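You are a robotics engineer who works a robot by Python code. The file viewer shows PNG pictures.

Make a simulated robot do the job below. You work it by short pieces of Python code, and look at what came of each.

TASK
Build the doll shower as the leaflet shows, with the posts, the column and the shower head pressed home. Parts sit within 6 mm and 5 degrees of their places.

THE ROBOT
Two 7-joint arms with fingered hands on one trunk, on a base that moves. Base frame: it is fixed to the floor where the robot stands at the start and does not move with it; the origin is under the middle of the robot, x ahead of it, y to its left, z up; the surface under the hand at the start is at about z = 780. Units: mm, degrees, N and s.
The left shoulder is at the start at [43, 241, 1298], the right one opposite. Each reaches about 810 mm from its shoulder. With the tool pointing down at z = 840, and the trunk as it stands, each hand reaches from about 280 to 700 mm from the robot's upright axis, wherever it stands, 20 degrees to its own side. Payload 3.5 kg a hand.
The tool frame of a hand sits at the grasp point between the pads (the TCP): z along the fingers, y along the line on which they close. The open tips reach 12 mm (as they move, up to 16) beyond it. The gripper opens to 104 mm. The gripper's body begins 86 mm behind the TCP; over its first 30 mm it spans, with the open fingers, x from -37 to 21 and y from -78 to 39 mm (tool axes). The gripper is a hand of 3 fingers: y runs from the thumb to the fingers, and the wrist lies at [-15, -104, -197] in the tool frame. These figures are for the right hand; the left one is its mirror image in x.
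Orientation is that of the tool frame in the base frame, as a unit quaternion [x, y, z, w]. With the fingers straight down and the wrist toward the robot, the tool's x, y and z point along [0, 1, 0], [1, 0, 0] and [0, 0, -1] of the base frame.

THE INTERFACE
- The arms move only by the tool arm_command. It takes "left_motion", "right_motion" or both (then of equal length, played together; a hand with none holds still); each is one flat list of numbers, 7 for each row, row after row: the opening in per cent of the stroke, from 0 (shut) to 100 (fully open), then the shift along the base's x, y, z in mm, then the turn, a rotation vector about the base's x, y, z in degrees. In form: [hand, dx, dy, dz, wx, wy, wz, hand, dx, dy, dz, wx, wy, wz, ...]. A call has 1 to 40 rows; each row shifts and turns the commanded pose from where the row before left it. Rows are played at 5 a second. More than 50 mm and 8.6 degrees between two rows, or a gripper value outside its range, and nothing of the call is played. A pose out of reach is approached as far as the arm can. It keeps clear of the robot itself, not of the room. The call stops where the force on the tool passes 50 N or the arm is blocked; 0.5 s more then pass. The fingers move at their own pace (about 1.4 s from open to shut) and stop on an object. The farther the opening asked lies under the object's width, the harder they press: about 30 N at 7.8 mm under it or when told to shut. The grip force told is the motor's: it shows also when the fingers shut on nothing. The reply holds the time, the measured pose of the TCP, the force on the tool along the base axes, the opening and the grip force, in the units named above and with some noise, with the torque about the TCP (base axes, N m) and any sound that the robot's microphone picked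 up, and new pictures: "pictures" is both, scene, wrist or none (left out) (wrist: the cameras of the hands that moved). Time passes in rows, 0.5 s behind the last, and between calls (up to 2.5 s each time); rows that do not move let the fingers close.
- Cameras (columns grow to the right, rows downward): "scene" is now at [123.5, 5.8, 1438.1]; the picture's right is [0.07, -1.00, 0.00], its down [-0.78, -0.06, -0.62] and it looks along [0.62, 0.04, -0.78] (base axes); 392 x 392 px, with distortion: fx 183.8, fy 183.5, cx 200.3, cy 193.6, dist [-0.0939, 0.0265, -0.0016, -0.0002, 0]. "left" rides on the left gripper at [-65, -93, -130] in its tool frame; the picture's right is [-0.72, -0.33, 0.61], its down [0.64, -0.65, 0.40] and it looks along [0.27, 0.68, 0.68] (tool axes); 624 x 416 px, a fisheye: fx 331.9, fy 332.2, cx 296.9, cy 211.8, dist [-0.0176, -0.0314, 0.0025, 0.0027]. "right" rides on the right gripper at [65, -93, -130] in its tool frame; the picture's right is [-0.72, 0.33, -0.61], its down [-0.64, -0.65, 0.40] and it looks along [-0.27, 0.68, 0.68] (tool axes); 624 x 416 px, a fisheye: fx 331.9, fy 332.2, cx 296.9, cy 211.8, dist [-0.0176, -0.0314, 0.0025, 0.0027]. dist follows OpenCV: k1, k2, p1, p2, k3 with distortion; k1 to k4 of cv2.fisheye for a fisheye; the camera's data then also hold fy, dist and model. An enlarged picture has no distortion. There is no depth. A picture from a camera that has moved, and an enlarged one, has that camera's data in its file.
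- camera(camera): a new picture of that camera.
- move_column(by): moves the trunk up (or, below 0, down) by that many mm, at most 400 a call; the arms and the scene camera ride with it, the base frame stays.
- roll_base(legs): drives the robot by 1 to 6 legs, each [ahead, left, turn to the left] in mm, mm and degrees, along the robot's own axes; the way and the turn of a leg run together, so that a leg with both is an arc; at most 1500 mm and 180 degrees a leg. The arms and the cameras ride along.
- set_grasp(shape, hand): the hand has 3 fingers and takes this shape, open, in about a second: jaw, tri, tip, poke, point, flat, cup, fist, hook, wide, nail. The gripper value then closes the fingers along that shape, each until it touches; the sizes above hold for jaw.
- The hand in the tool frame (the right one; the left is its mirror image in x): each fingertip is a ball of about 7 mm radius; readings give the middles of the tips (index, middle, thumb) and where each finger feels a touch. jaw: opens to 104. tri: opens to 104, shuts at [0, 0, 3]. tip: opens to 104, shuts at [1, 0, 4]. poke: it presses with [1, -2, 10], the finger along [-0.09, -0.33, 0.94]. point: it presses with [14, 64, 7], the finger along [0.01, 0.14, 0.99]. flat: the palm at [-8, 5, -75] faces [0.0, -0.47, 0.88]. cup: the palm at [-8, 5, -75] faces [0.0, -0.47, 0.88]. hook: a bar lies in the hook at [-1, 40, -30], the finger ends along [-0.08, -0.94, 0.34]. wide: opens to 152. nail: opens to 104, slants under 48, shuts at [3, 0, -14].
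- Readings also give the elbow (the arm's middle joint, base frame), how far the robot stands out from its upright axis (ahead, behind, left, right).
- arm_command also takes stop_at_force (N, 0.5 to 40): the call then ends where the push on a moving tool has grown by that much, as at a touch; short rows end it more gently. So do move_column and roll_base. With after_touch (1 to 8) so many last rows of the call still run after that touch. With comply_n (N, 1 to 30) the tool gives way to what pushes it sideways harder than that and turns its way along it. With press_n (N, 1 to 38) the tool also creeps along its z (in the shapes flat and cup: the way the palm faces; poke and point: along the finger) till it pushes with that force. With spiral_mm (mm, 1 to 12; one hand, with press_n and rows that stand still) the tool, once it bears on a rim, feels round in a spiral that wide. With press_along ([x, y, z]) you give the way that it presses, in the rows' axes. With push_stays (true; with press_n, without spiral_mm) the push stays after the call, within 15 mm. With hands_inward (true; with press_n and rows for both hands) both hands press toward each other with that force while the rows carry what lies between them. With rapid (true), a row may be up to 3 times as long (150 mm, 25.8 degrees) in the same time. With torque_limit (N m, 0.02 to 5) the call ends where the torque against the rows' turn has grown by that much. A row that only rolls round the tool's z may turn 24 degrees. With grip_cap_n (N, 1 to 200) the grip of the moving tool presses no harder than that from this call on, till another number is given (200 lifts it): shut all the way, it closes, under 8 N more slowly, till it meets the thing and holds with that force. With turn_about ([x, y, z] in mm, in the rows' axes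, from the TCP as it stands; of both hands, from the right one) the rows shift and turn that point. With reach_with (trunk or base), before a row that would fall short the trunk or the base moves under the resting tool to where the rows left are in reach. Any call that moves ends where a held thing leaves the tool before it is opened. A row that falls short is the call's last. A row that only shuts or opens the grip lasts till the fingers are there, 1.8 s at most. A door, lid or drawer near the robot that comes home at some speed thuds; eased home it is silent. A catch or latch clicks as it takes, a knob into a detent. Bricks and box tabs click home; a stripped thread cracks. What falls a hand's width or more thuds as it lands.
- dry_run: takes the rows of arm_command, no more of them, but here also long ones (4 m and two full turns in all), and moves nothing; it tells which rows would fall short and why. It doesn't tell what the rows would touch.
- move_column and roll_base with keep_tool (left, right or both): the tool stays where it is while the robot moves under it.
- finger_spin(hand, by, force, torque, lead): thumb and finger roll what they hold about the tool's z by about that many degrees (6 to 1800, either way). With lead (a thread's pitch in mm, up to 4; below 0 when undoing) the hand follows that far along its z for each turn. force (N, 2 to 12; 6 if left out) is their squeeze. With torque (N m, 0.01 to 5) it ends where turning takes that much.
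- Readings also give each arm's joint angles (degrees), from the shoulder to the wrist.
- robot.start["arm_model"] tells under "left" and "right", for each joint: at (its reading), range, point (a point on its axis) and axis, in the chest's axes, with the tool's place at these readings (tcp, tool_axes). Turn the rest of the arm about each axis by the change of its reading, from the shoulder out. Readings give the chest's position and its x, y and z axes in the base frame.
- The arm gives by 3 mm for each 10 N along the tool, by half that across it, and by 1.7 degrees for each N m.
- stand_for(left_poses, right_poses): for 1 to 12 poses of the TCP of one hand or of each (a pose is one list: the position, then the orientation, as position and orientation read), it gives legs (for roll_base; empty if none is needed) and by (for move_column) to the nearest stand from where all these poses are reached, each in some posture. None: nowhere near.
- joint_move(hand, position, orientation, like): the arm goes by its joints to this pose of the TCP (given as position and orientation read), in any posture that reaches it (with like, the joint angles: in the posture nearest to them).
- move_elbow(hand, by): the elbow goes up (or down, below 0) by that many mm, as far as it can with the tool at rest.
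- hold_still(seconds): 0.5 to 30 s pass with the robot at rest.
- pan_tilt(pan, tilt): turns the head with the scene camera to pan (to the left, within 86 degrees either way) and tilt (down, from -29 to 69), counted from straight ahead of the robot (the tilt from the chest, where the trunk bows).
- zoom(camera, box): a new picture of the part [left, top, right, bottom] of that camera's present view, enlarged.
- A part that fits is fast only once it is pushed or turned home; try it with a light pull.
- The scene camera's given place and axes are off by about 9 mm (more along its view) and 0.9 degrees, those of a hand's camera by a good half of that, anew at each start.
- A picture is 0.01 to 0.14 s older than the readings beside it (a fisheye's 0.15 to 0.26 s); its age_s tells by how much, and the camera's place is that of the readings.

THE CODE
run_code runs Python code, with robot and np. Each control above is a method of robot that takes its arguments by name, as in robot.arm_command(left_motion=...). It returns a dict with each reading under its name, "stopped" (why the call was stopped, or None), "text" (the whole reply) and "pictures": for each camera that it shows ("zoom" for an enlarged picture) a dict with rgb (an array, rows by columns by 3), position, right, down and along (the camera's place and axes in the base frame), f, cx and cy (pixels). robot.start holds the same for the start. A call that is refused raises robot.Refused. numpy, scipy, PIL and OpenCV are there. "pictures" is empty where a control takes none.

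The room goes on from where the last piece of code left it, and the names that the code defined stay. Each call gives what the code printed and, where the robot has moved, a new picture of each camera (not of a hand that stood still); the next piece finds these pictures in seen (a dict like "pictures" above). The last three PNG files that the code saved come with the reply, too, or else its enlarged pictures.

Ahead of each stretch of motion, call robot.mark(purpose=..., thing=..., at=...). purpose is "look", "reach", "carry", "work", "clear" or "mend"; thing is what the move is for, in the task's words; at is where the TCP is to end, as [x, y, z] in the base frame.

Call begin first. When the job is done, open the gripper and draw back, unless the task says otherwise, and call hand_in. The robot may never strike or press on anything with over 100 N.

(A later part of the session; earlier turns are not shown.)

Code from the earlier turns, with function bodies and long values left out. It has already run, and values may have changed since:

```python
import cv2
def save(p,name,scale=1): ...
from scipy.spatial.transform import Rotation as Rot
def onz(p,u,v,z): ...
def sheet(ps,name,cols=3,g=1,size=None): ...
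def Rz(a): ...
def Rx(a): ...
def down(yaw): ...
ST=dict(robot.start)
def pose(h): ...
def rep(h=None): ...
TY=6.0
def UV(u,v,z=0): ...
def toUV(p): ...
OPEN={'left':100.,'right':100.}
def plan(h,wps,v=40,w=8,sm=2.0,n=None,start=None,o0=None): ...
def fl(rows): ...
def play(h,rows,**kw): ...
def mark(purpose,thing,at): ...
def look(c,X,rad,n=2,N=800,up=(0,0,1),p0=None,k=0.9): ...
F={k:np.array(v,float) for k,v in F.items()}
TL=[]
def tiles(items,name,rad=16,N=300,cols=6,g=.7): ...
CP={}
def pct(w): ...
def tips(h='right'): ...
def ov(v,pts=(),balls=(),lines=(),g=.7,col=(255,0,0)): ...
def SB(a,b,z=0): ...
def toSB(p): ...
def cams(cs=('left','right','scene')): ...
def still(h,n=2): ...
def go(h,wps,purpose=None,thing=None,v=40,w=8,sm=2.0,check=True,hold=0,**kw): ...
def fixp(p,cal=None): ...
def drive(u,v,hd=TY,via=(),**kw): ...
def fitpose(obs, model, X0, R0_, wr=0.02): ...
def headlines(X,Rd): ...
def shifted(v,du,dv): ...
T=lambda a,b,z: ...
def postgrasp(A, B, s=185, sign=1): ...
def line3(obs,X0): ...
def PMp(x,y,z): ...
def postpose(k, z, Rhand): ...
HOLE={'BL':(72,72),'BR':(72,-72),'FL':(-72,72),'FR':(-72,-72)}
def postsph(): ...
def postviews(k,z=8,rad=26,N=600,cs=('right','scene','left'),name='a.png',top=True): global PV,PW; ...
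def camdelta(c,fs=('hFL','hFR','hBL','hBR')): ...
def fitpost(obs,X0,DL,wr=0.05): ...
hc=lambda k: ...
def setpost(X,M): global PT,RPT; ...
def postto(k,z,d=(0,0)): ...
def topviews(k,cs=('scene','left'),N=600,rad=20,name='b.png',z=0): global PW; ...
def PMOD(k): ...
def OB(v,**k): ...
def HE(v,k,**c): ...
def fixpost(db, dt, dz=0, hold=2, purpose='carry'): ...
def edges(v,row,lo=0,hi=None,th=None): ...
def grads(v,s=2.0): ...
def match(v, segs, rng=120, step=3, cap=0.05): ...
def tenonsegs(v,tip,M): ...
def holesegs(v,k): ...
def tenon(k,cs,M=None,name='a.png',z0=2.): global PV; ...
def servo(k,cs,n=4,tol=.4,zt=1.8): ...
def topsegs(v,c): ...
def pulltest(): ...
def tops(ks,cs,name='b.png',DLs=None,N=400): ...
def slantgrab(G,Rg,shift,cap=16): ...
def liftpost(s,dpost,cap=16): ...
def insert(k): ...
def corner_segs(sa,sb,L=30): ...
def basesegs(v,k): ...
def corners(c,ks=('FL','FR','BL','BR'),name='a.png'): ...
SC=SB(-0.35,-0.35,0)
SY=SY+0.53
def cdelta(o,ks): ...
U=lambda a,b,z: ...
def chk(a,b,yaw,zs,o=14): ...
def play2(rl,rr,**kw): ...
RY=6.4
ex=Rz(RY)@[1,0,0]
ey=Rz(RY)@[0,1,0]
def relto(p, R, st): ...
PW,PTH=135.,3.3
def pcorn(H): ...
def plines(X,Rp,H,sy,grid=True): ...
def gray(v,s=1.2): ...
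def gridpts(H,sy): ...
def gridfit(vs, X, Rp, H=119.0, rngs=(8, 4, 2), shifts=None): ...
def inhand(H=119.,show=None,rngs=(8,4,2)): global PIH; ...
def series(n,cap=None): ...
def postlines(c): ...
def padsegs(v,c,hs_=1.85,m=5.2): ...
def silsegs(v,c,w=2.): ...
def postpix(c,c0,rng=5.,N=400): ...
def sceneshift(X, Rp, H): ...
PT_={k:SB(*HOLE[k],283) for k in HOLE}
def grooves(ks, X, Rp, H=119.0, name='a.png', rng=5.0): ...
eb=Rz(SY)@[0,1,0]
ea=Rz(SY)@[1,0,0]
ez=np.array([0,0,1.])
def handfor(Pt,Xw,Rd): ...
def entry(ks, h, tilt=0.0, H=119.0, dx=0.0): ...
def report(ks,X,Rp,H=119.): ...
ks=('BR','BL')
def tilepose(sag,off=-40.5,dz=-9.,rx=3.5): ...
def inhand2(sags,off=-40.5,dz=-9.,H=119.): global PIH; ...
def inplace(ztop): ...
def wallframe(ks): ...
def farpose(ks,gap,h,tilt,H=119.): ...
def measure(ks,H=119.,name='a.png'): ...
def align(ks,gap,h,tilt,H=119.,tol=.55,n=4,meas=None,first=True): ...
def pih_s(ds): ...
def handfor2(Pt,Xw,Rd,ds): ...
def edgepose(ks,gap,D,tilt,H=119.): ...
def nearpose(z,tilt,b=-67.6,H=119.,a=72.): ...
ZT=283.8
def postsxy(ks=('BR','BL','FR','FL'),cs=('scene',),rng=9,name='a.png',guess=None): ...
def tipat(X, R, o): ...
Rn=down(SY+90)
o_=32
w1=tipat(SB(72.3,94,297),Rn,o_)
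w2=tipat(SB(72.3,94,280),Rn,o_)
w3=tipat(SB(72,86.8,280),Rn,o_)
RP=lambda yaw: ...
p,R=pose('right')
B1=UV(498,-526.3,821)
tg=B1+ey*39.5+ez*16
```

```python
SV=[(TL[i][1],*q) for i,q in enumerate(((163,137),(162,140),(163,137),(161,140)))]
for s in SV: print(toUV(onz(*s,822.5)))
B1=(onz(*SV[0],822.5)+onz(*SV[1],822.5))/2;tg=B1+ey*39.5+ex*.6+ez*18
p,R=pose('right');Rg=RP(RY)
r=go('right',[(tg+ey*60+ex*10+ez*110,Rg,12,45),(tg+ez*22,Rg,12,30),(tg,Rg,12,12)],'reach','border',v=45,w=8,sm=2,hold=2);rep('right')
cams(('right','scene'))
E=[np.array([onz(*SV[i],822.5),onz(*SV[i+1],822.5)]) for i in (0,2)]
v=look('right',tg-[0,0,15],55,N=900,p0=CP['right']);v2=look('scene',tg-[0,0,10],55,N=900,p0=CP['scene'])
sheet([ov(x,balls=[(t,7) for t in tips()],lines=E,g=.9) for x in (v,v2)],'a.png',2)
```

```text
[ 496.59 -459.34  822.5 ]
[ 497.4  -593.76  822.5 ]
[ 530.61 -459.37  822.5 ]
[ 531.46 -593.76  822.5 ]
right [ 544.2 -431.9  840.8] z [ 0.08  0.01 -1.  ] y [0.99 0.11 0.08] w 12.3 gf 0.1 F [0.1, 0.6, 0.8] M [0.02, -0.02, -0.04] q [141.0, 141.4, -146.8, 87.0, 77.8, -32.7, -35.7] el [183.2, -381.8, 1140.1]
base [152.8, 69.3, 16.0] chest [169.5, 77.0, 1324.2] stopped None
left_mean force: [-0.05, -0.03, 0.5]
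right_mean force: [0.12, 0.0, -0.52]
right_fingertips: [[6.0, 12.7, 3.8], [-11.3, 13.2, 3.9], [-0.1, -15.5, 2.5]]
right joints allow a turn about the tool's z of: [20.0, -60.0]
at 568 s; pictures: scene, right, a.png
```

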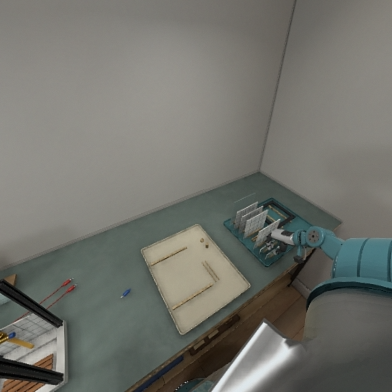

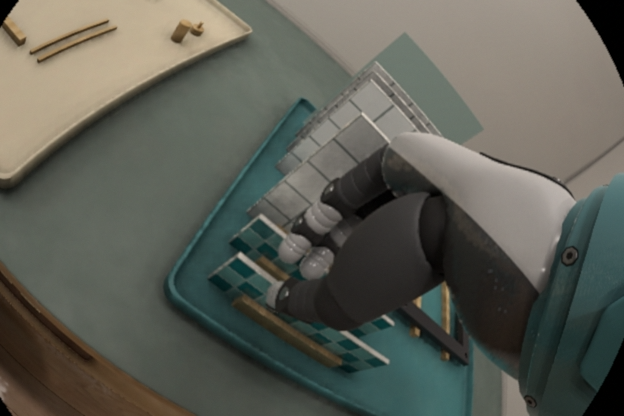

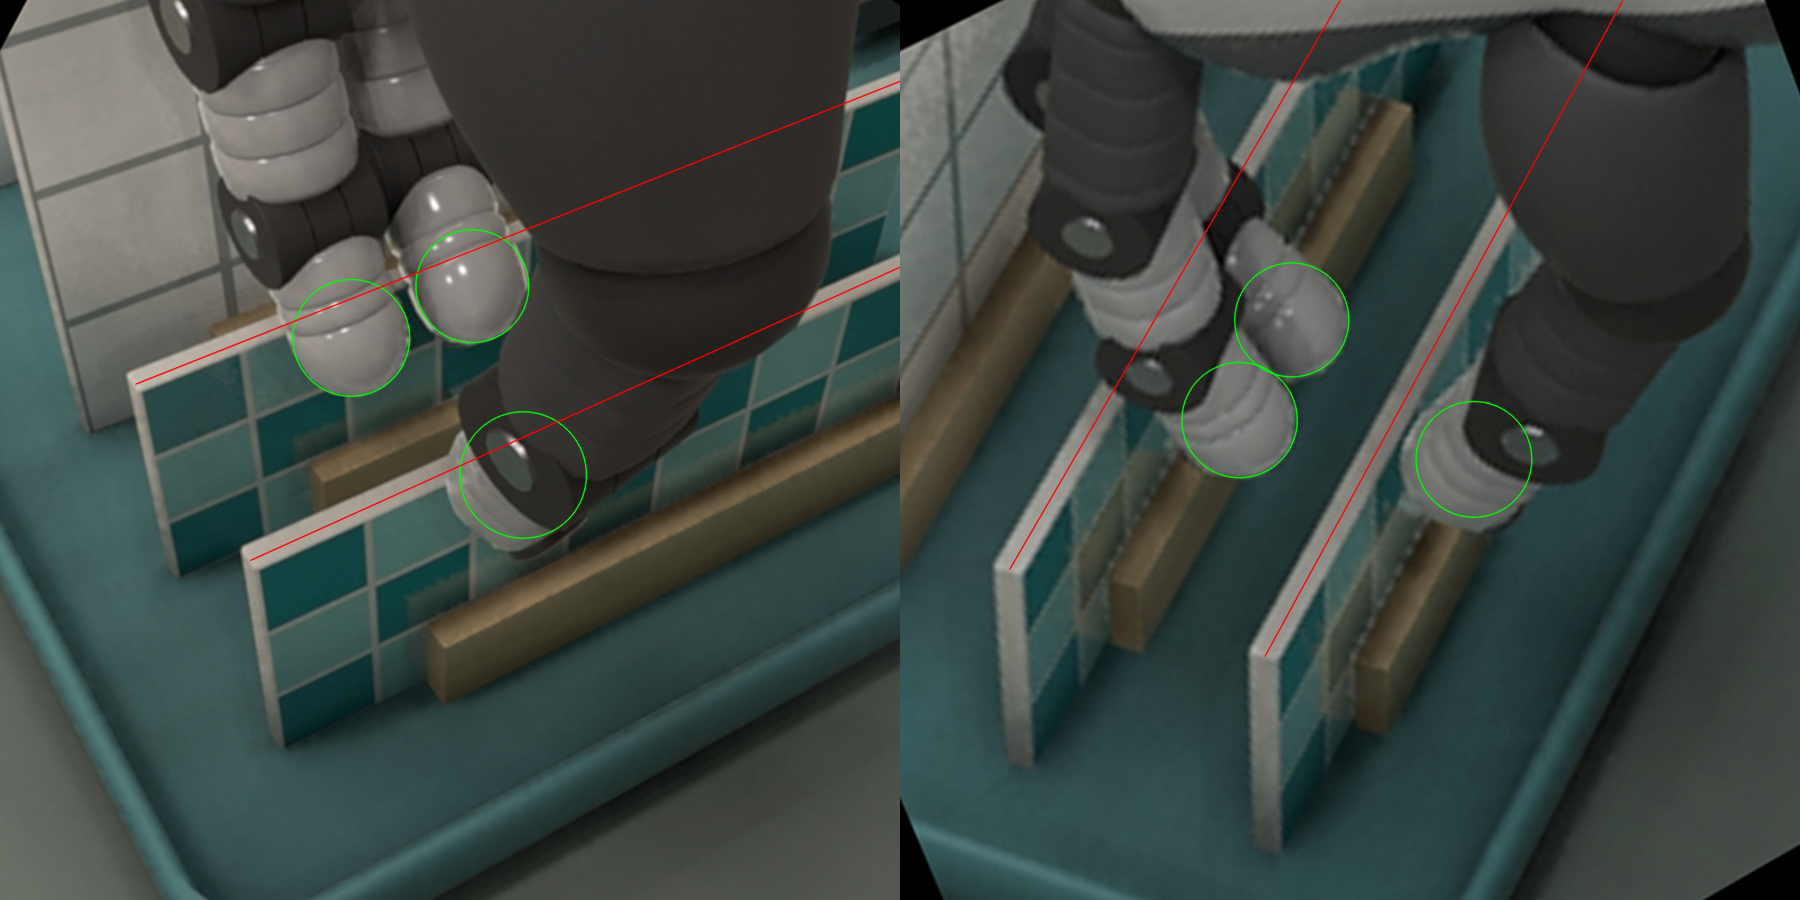

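```python
THING='border';tg=B1+ey*39.5+ex*.7+[0,0,-6];mark('reach','border',tg)
p,R=pose('right');d=tg-p
rows=[[12,d[0],d[1],-4,0,0,0]]+[[12,0,0,(d[2]+4)/4,0,0,0]]*4
print(robot.dry_run(right_motion=fl(rows))['text'][:300])
r=play('right',rows,stop_at_force=3)
if not r['stopped']:
    r=play('right',[[0,0,0,0,0,0,0]]*3,grip_cap_n=9)
rep('right')
cams(('right','scene'))
v=look('right',tg,55,N=900,p0=CP['right']);v2=look('scene',tg,55,N=900,p0=CP['scene'])
sheet([ov(x,balls=[(t,7) for t in tips()],lines=E,g=.9) for x in (v,v2)],'a.png',2)
p,R=pose('right');SBK=(165,150,58)
pb,Rb=SB(72,-39.5,291.5+33+16),RP(SY+180);pc,Rc=relto(pb,Rb,SBK);print(toUV(pc))
wps=[(p+[0,0,20],R,0,10),(p+[0,0,125]+ey*40,R,0,30),(pc,Rc,0,35)]
rows=plan('right',wps,35,8,2);print(len(rows),robot.dry_run(right_motion=fl(rows))['text'][:600])
```

```text
every row is in reach
right fingertips at the last pose, as now bent (base frame): [[559.0, -425.0, 814.0], [561.0, -442.0, 814.0], [532.0, -434.0, 813.0]]
right [ 546.5 -432.3  817.3] z [ 0.08  0.01 -1.  ] y [0.99 0.11 0.08] w 0.0 gf 8.9 F [-0.2, -0.6, 0.3] M [0.0, 0.0, 0.0] q [147.4, 145.2, -146.9, 81.3, 77.5, -35.1, -43.1] el [193.3, -360.7, 1116.2]
base [152.8, 69.3, 16.0] chest [169.4, 77.0, 1324.5] stopped None
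left_mean force: [0.06, 0.08, -0.02]
right_mean force: [-0.13, -0.07, 0.37]
right_fingertips: [[6.1, 6.9, 3.7], [-12.9, 7.6, 3.8], [-0.1, -7.0, 2.7]]
right_touch: [[6.3, 1.6, 3.8], [-11.9, 2.3, 3.4], [0.0, -2.5, 4.0]]
right joints allow a turn about the tool's z of: [0.0, -50.0]
[ 628.27 -200.83 1143.95]
25 every row is in reach
right fingertips at the last pose, as now bent (base frame): [[636.0, -134.0, 1140.0], [648.0, -120.0, 1140.0], [651.0, -139.0, 1140.0]]
at 571 s; pictures: scene, right, a.png
```

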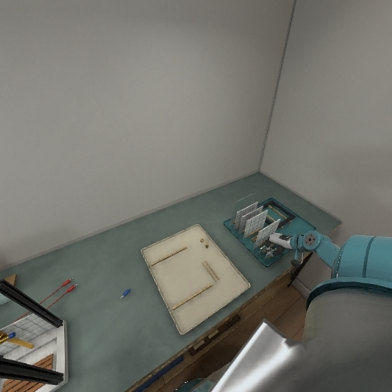

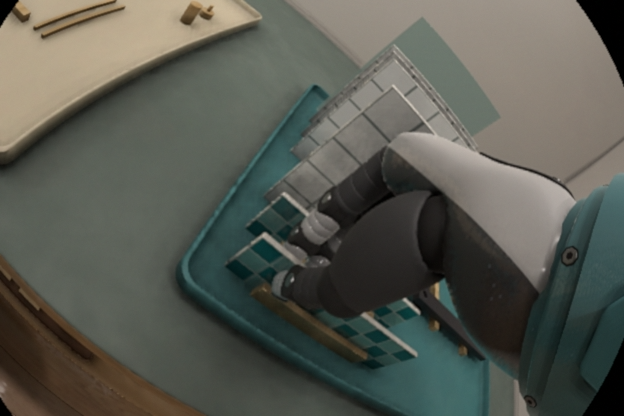

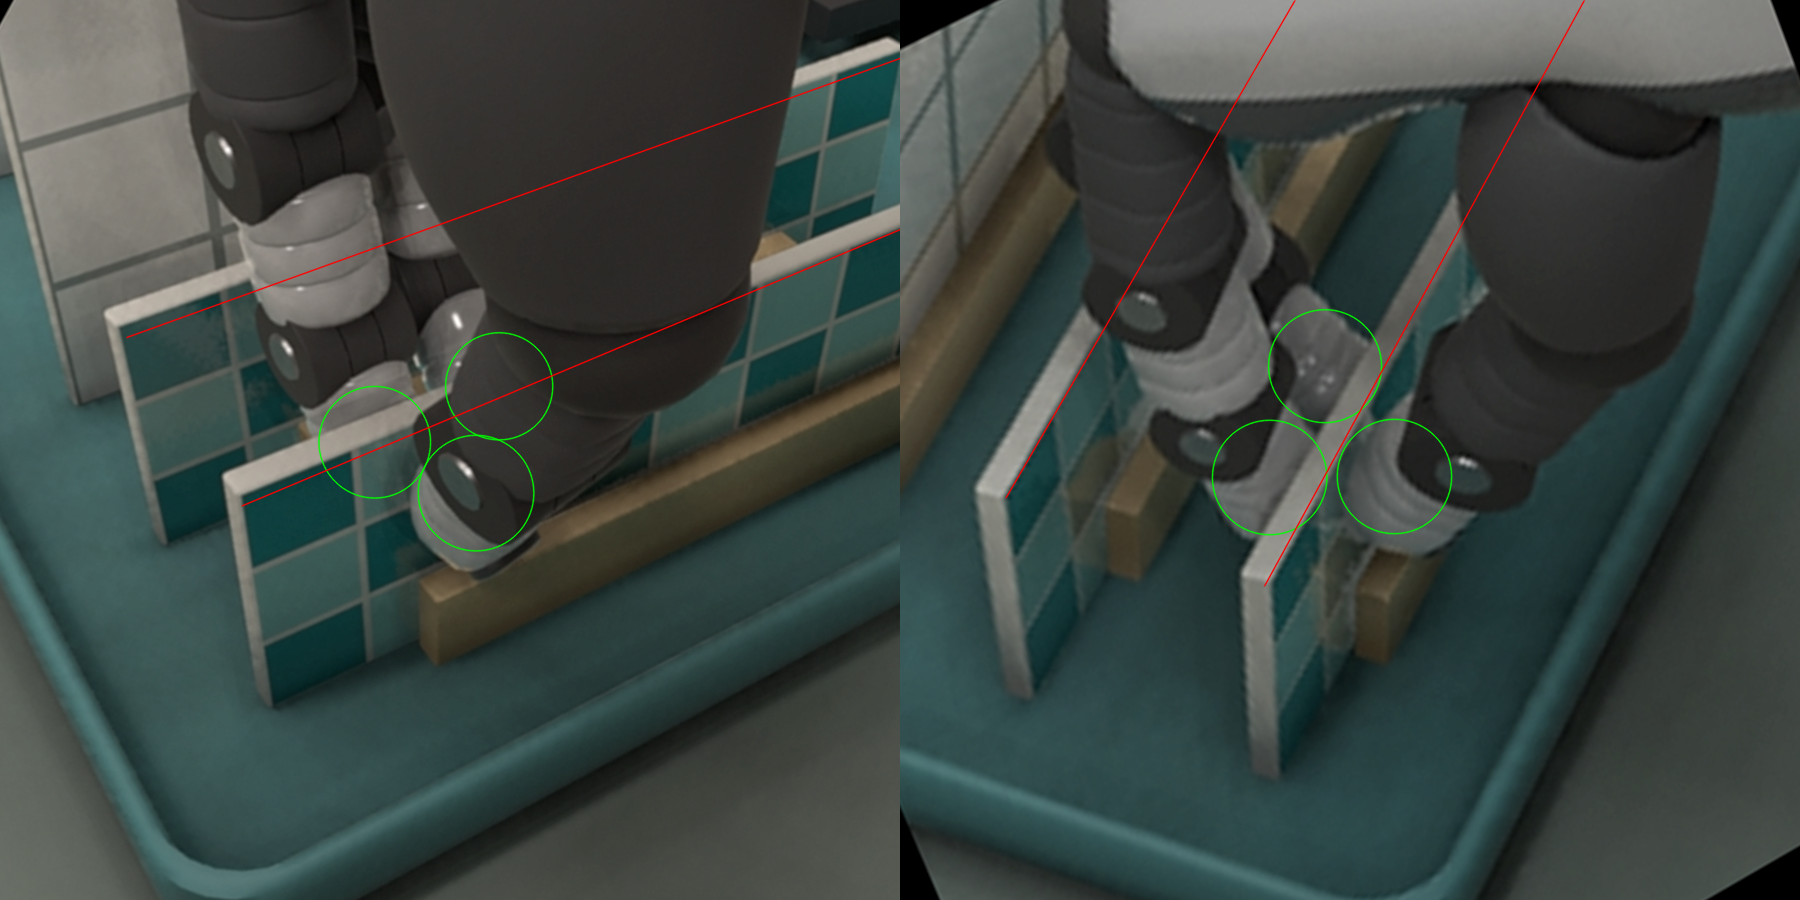

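```python
wps=[(p+[0,0,20],R,0,10),(p+[0,0,145]+ey*40,R,0,30),(pc,Rc,0,35)]
r=go('right',wps,'carry','border',v=35,w=8,sm=2);rep('right')
mark('carry','border',pb);drive(165,150,TY+58);rep('right');print(toSB(pose('right')[0]))
cams(('right','scene'));p,R=pose('right');HB=38.5
PIH=tilepose(0,-39.5,-5.3,5);X,Rp=p+R@PIH[0],R@PIH[1]
def blines(X,Rp,sy,H=None):
    H=H or HB
    L=[[[-PW/2,sy*PTH/2,z],[PW/2,sy*PTH/2,z]] for z in np.linspace(0,H,4)]+[[[x,sy*PTH/2,0],[x,sy*PTH/2,H]] for x in np.linspace(-PW/2,PW/2,10)]
    return [np.array(l)@Rp.T+X for l in L]
vs=[look(c,X+Rp@[0,0,20],90,N=950,p0=CP[c]) for c in ('right','scene')]
sheet(vs,'a.png',2,g=.8)
```

```text
right [ 645.7 -134.6 1144.2] z [-0.07  0.06 -1.  ] y [-0.73  0.67  0.09] w 0.0 gf 9.2 F [-0.7, -0.1, -0.2] M [-0.03, 0.01, -0.01] q [111.0, 56.5, -117.0, 75.8, 143.0, -93.4, -107.4] el [495.3, -327.3, 1368.6]
base [152.8, 69.3, 16.0] chest [170.4, 76.7, 1322.8] stopped None
right_fingertips: [[6.2, 5.7, 4.2], [-11.3, 6.7, 4.5], [0.7, -8.0, 3.0]]
right_touch: [[7.1, 1.5, 3.5], [-10.9, 2.3, 2.8], [0.2, -3.7, 3.2]]
right joints allow a turn about the tool's z of: [260.0, -80.0]
drive -> [161.68 153.04] 63.6 None
right [ 632.5  396.3 1143.7] z [-0.09 -0.01 -1.  ] y [-0.99 -0.09  0.09] w 0.0 gf 8.7 F [0.0, -0.2, 0.3] M [0.02, -0.01, 0.03] q [111.0, 56.6, -117.0, 75.8, 143.0, -93.5, -107.3] el [673.7, 154.4, 1368.6]
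base [144.8, 169.1, 63.6] chest [155.9, 184.4, 1323.5] stopped None
right_fingertips: [[6.2, 5.7, 4.2], [-11.3, 6.7, 4.5], [0.7, -8.0, 3.0]]
right_touch: [[8.2, 1.0, 2.9], [-10.9, 0.3, 3.7], [0.0, -1.9, 3.1]]
[ 75.01 -40.23 340.25]
at 579 s; pictures: scene, right, left, a.png
```

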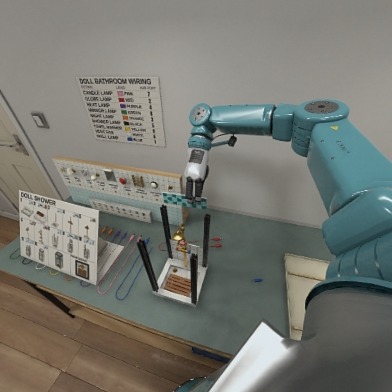

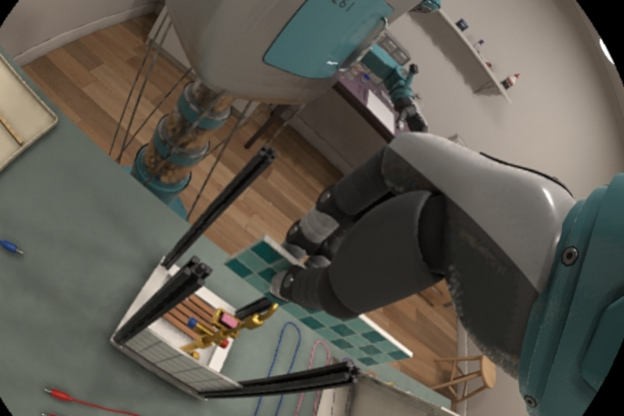

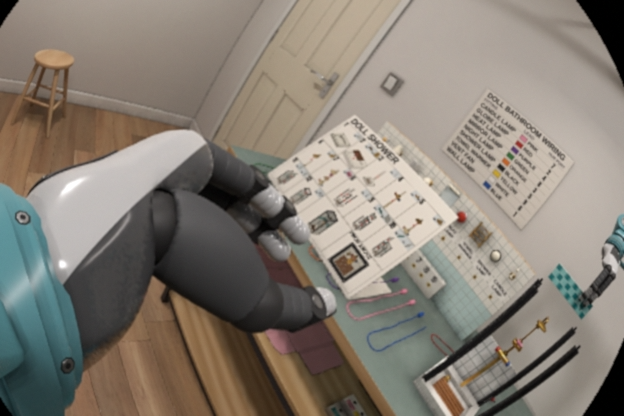

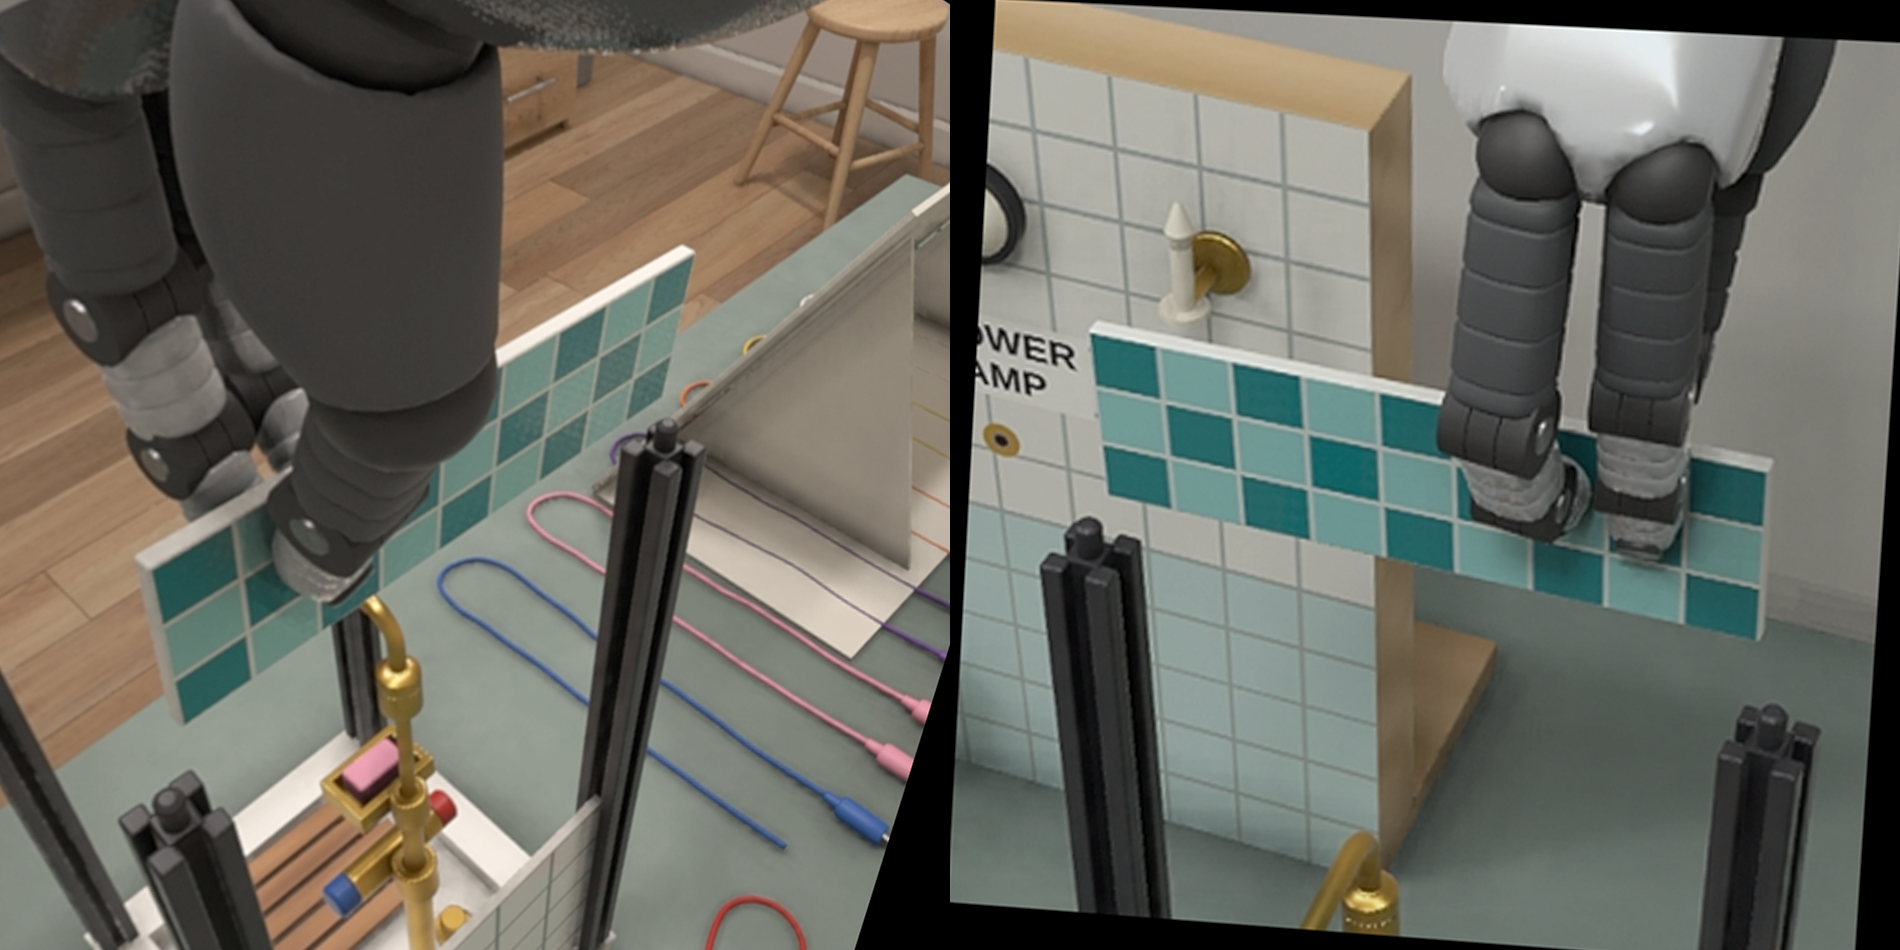

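```python
obs=[(vs[0],152,570,0),(vs[0],694,254,1),(vs[0],183,724,2),(vs[0],662,407,3),(vs[1],817,471,4),(vs[1],140,333,5),(vs[1],808,640,6),(vs[1],158,494,7)]
for H in (38,39,40,41):
    X1,R1,res=fitpose(obs,pcorn(H),X,Rp);print(H,np.round(np.abs(res[:-3]).mean(),2),np.round((X1-p)@R,1),np.round(np.degrees(Rot.from_matrix(R.T@R1).as_rotvec()),1))
KIND='border'
def gray(v,s=1.2):
    if KIND=='border': g=-np.log(v['rgb'][...,0].astype(np.float32)+8)
    else: g=np.log(v['rgb'].astype(np.float32).mean(2)+8)
    return cv2.GaussianBlur(g,(0,0),s)
def gridpts(H,sy):
    nx,nz=(9,3) if KIND=='border' else (5,5)
    P=[];D=[];xs=np.linspace(-PW/2,PW/2,nx+1);zs=np.linspace(0,H,nz+1)
    for x in xs[1:-1]:
        for z0,z1 in zip(zs[:-1],zs[1:]):
            for t in (.3,.5,.7): P.append([x,sy*PTH/2,z0+t*(z1-z0)]);D.append([0,0,1])
    for z in zs[1:-1]:
        for x0,x1 in zip(xs[:-1],xs[1:]):
            for t in (.3,.5,.7): P.append([x0+t*(x1-x0),sy*PTH/2,z]);D.append([1,0,0])
    return np.array(P),np.array(D,float)
for H in (38,38.5,39,39.5,40,41):
    X1,R1,res=fitpose(obs[:4],pcorn(H),X,Rp);X2,R2=gridfit(vs[:1],X1,R1,H,(4,3,2));i1=gridfit.info;X3,R3=gridfit(vs[1:],X2,R2,H,(4,3,2))
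    print(H,np.round((X2-p)@R,1),np.round(np.degrees(Rot.from_matrix(R.T@R2).as_rotvec()),1),i1,np.round((X3-p)@R,1),np.round(np.degrees(Rot.from_matrix(R.T@R3).as_rotvec()),1),gridfit.info)
```

```text
38 3.87 [-40.8   2.5  -5.5] [ 2.8  3.4 -0.7]
39 3.59 [-40.9   2.5  -5.9] [ 2.8  3.4 -0.7]
40 3.62 [-40.9   2.5  -6.3] [ 2.9  3.3 -0.8]
41 4.11 [-40.9   2.6  -6.7] [ 2.9  3.2 -0.8]
38 [-40.3   2.3  -7.2] [ 3.7  4.2 -2.1] ([101], 0.87) [-40.2   2.6  -5.8] [1.3 3.5 0.2] ([109], 0.85)
38.5 [-40.5   2.5  -7. ] [ 3.5  4.  -2. ] ([101], 0.88) [-40.5   1.8  -5.3] [ 2.   3.3 -0.2] ([109], 0.92)
39 [-40.7   2.8  -6.8] [ 3.2  3.8 -1.8] ([101], 0.91) [-40.7   1.3  -4.9] [ 2.8  3.  -0.5] ([109], 0.89)
39.5 [-41.1   3.2  -6.3] [ 2.9  3.5 -1.6] ([101], 0.9) [-40.9   1.   -4.8] [ 3.6  2.8 -0.8] ([109], 0.97)
40 [-41.7   4.   -5.3] [ 2.8  3.  -1.2] ([101], 0.87) [-41.    0.7  -4.5] [ 4.4  2.5 -1.2] ([109], 0.97)
41 [-42.1   4.3  -4.9] [ 2.2  2.5 -0.9] ([101], 0.8) [-41.2  -0.   -4.1] [ 5.7  2.  -1.8] ([108], 0.93)
at 579 s; pictures: none, as the robot has not moved
```

```python
HB=39.2;X1,R1,res=fitpose(obs[:4],pcorn(HB),X,Rp);X,Rp=gridfit(vs[:1],X1,R1,HB,(4,3,2));PIH=((X-p)@R,R.T@Rp)
def inhand(H=119.,show=None,rngs=None):
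    global PIH
    rngs=rngs or ((5,3,2) if KIND=='border' else (8,4,2))
    p,R=pose('right');X,Rp=p+R@PIH[0],R@PIH[1]
    v=look('right',X+Rp@[0,0,H*.4],105 if H>60 else 90,N=1000,p0=CP['right']);X,Rp=gridfit([v],X,Rp,H,rngs);PIH=((X-p)@R,R.T@Rp)
    print('in hand',np.round(PIH[0],1),np.round(np.degrees(Rot.from_matrix(PIH[1]).as_rotvec()),2),gridfit.info,'t',ST['clock'])
    if show: save(ov(v,lines=blines(X,Rp,-1) if KIND=='border' else plines(X,Rp,H,-1),g=.9),show)
    return X,Rp
def sceneshift(X,Rp,H):
    v=look('scene',X+Rp@[0,0,H/2],100 if H>60 else 85,N=900,p0=CP['scene']);Xs,Rs=gridfit([v],X,Rp,H,(6,3,2) if H>60 else (4,3,2));o=fixp(v)['position'];out=[]
    for sx in (1,-1):
        P=np.array([sx*PW/2,0,H]);a=Xs+Rs@P;b=X+Rp@P;d=(a-o)/np.linalg.norm(a-o);e=b-a;out.append(e-d*(e@d))
    return out
PT_['BR']=SB(72.3,-72.7,284);PT_['BL']=SB(72.2,72,284)
G=grooves(ks,X,Rp,HB,rng=4);o=report(ks,X,Rp,HB)
```

```text
BR top [ 72.33 -73.73 286.4 ] scene frame [ 70.96 -73.9  284.92] miss 1.24 score 0.74 0.46
BL top [ 70.59  72.   283.64] scene frame [ 71.53  71.47 284.3 ] miss 0.21 score 0.57 0.75
span 145.76
corners (gap to groove bottom, across, height) [[0.79, -1.13, 25.87], [2.83, 0.57, 20.07]] lean [-2.   3.6 -0.7]
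at 579 s; pictures: a.png
```

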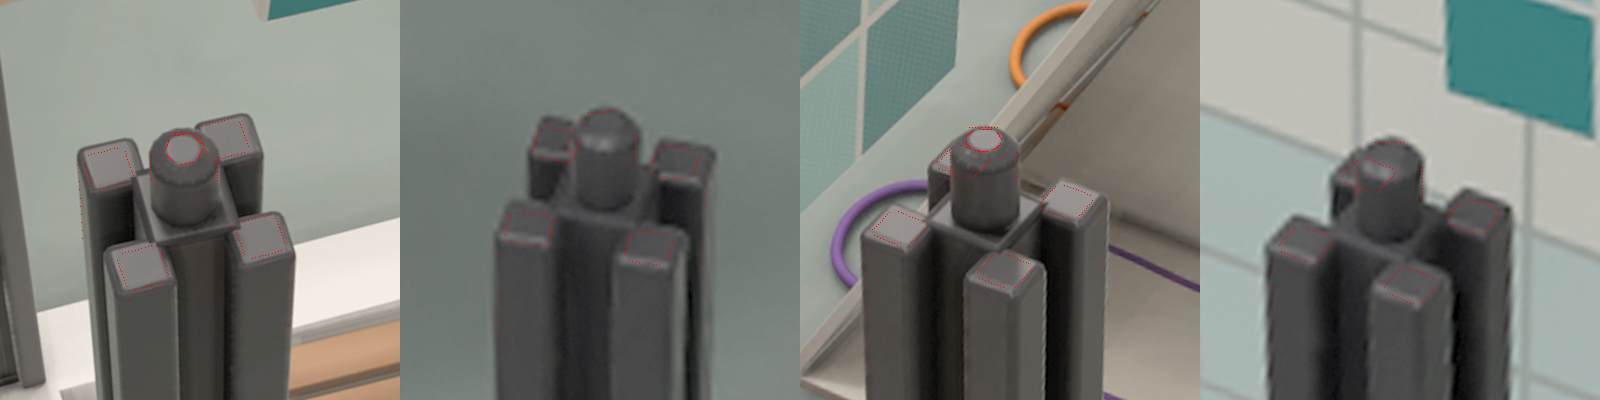

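```python
def nudge(ks,o,gap,dz,H,rows_z=None):
    # relative correction from the report o: across at both corners and the gap at the leading corner
    A,B,x,Rd=wallframe(ks);y=Rd[:,1];p,R=pose('right')
    s=((p-B)@x-3.7-gap)/PW;dy=-(o[1,1]*(1-s)+o[0,1]*s);yaw=np.degrees((o[0,1]-o[1,1])/PW)
    d=y*dy+x*(gap-o[1,0]);return [OPEN['right'],d[0],d[1],dz,0,0,yaw]
p1,R1=farpose(ks,1.5,2.5,2.5,HB)
go('right',[(p1+ez*7,R1,0,7),(p1,R1,0,4)],'carry','border',v=6,w=2,sm=1.,hold=2)
X,Rp,o=measure(ks,HB);print(np.round(nudge(ks,o,1.5,0,HB),2))
```

```text
in hand [-41.4   2.   -6.6] [ 3.22  3.62 -1.61] ([100], 0.91) t 580.5
BR top [ 72.84 -71.88 286.26] scene frame [ 71.49 -73.08 284.64] miss 0.06 score 0.69 0.52
BL top [ 71.35  73.33 284.57] scene frame [ 72.05  72.06 284.53] miss 0.89 score 0.44 0.66
span 145.23
corners (gap to groove bottom, across, height) [[1.62, 0.07, 5.7], [1.33, 0.38, 1.58]] lean [-0.2  2.5 -0.1]
[ 0.    0.15 -0.16  0.    0.    0.   -0.13]
at 581 s; pictures: scene, right, a.png
```

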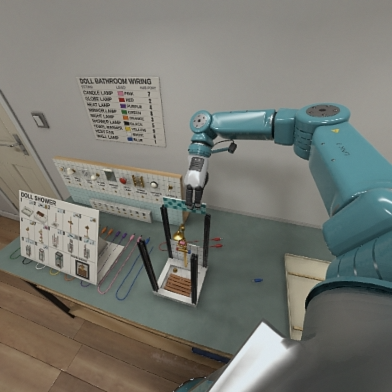

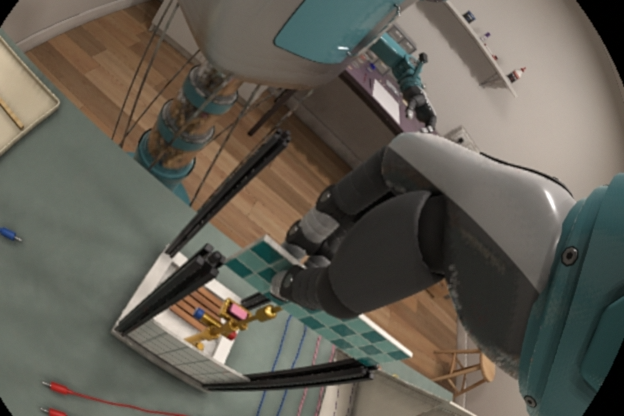

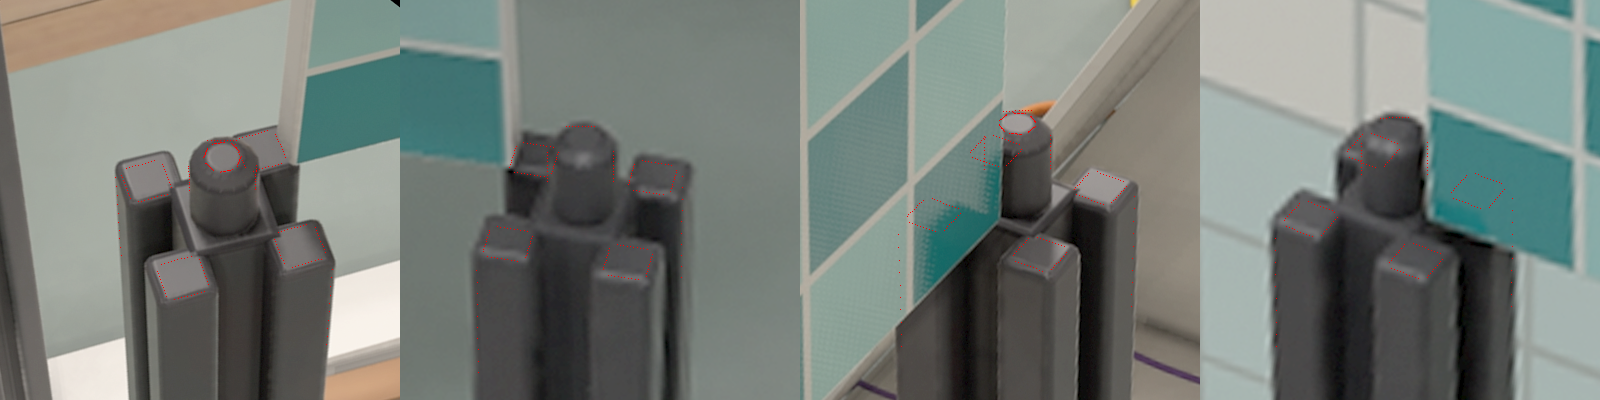

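```python
mark('carry','border',pose('right')[0]-ez*10)
r=play('right',[nudge(ks,o,1.3,-3,HB),[0,0,0,-3.5,0,0,0],[0,0,0,-3.5,0,0,0]]+still('right',1))
X,Rp,o=measure(ks,HB)
```

```text
in hand [-41.5   0.9  -5.7] [ 3.72  3.71 -1.55] ([100], 0.77) t 581.4
BR top [ 74.22 -72.21 283.37] scene frame [ 73.18 -73.05 282.17] miss 0.77 score 0.64 0.58
BL top [ 72.52  72.65 281.49] scene frame [ 73.33  72.16 281.99] miss 1.04 score 0.41 0.58
span 144.87
corners (gap to groove bottom, across, height) [[1.62, 0.96, -2.41], [0.98, 0.89, -6.58]] lean [0.3 2.6 0. ]
at 581 s; pictures: scene, right, a.png
```

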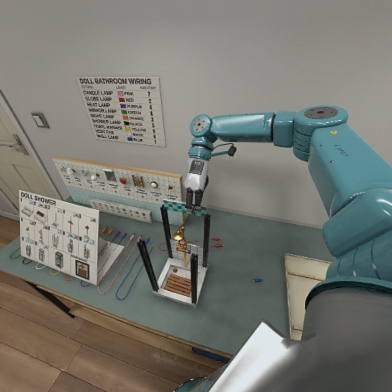

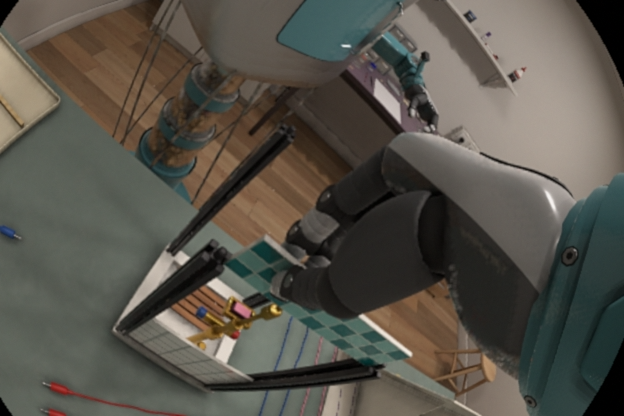

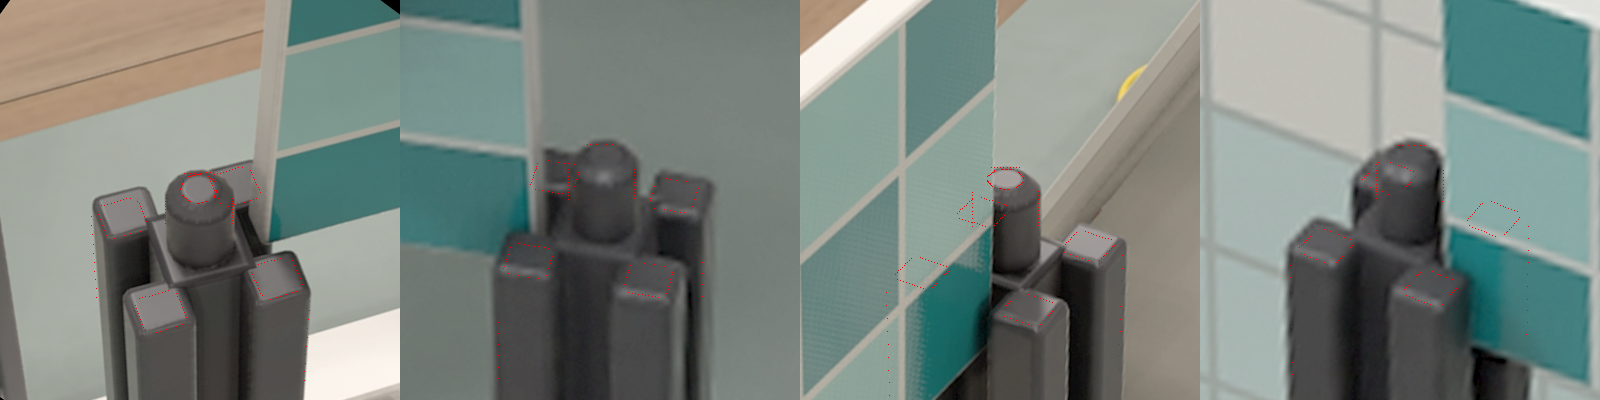

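```python
p,R=pose('right');cs=[toSB(X+Rp@[sx*PW/2,0,HB]) for sx in (1,-1)];print(cs,toSB(p))
c=(cs[0]+cs[1])/2;d=ea*(72.5-c[0])+eb*(0.-c[1])+ez*(119.5-c[2]);print(np.round(d@Rz(SY),1))
r=go('right',[(p+d*.1,R,0,8),(p+d*.88,R,0,16)],'carry','border',sm=1.)
r=go('right',[(p+d,R,0,5)],'carry','border',sm=.5,hold=1,stop_at_force=2.5);rep('right')
cams(('right','scene','left'));X,Rp=inhand(HB);print([toSB(X+Rp@[sx*PW/2,0,HB]) for sx in (1,-1)])
sheet([look('right',SB(72,0,140),90,N=640,p0=CP['right']),look('scene',SB(60,0,140),100,N=640,p0=CP['scene']),look('left',SB(60,0,160),120,N=640,p0=CP['left'])],'b.png',3,g=.7)
```

```text
[array([ 73.2 , -66.9 , 280.96]), array([ 71.68,  67.96, 274.91])] [ 72.   -39.14 310.55]
[   0.1   -0.5 -158.4]
right [630.8 395.5 956.7] z [-0.06  0.01 -1.  ] y [-1.   -0.07  0.06] w 0.0 gf 9.1 F [-0.2, 0.0, 1.1] M [0.0, 0.0, -0.03] q [85.8, 51.5, -115.2, 67.3, 138.7, -76.0, -122.0] el [666.4, 185.1, 1284.0]
base [144.7, 169.3, 63.7] chest [154.8, 185.7, 1322.7] stopped None
right_fingertips: [[6.2, 5.7, 4.2], [-11.3, 6.7, 4.5], [1.3, -7.7, 2.3]]
right_touch: [[6.7, 1.7, 2.2], [-11.3, 2.5, 2.8], [1.5, -2.8, 2.8]]
right joints allow a turn about the tool's z of: [80.0, -80.0]
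in hand [-39.9  -0.7  -6.3] [ 3.11  3.55 -2.02] ([96], 0.77) t 585.4
[array([ 75.91, -70.23, 123.99]), array([ 74.18,  64.63, 118.02])]
at 585 s; pictures: scene, right, b.png
```

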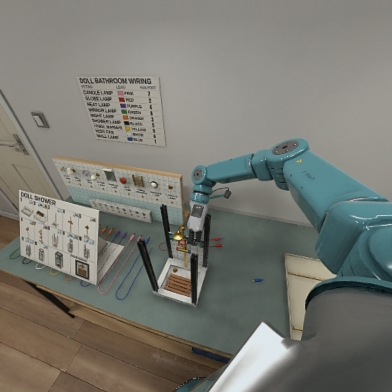

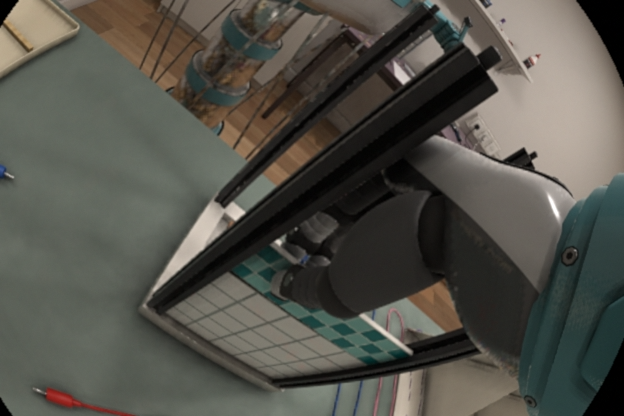

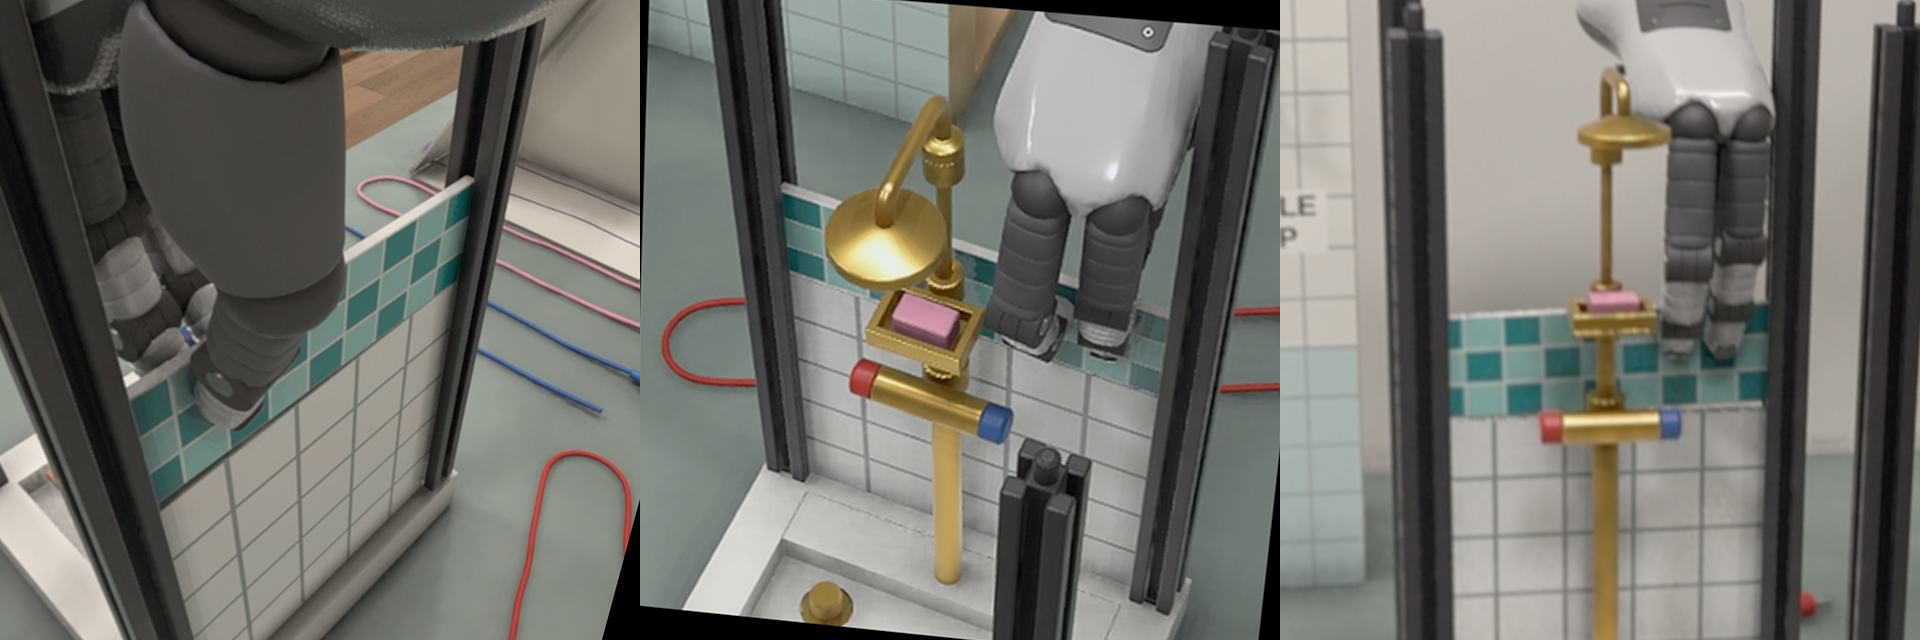

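```python
p,R=pose('right');mark('clear','border',p+ez*170)
r=play('right',[[0,0,0,-1.5,0,0,0],[9,0,0,0,0,0,0],[9,0,0,0,0,0,0]])
r=go('right',[(p+ez*20,R,9,8),(p+ez*135,R,9,25),(p+ez*170+eb*4,R,10,25)],'clear','border',v=25,sm=1.5,hold=2)
cams(('right','scene','left'))
PX=postsxy(('BR','BL'),('scene','right'),rng=6)
sheet([look('right',SB(72,0,120),150,N=640,p0=CP['right']),look('scene',SB(40,0,150),150,N=640,p0=CP['scene']),look('left',SB(40,0,150),150,N=640,p0=CP['left'])],'b.png',3,g=.7)
```

```text
BR scene [ 0.64 -1.21] 0.5
BR right [-0.38 -0.64] 0.7
BL scene [2.   0.69] 0.78
BL right [0.6  3.32] 0.59
at 590 s; pictures: scene, right, a.png, b.png
```

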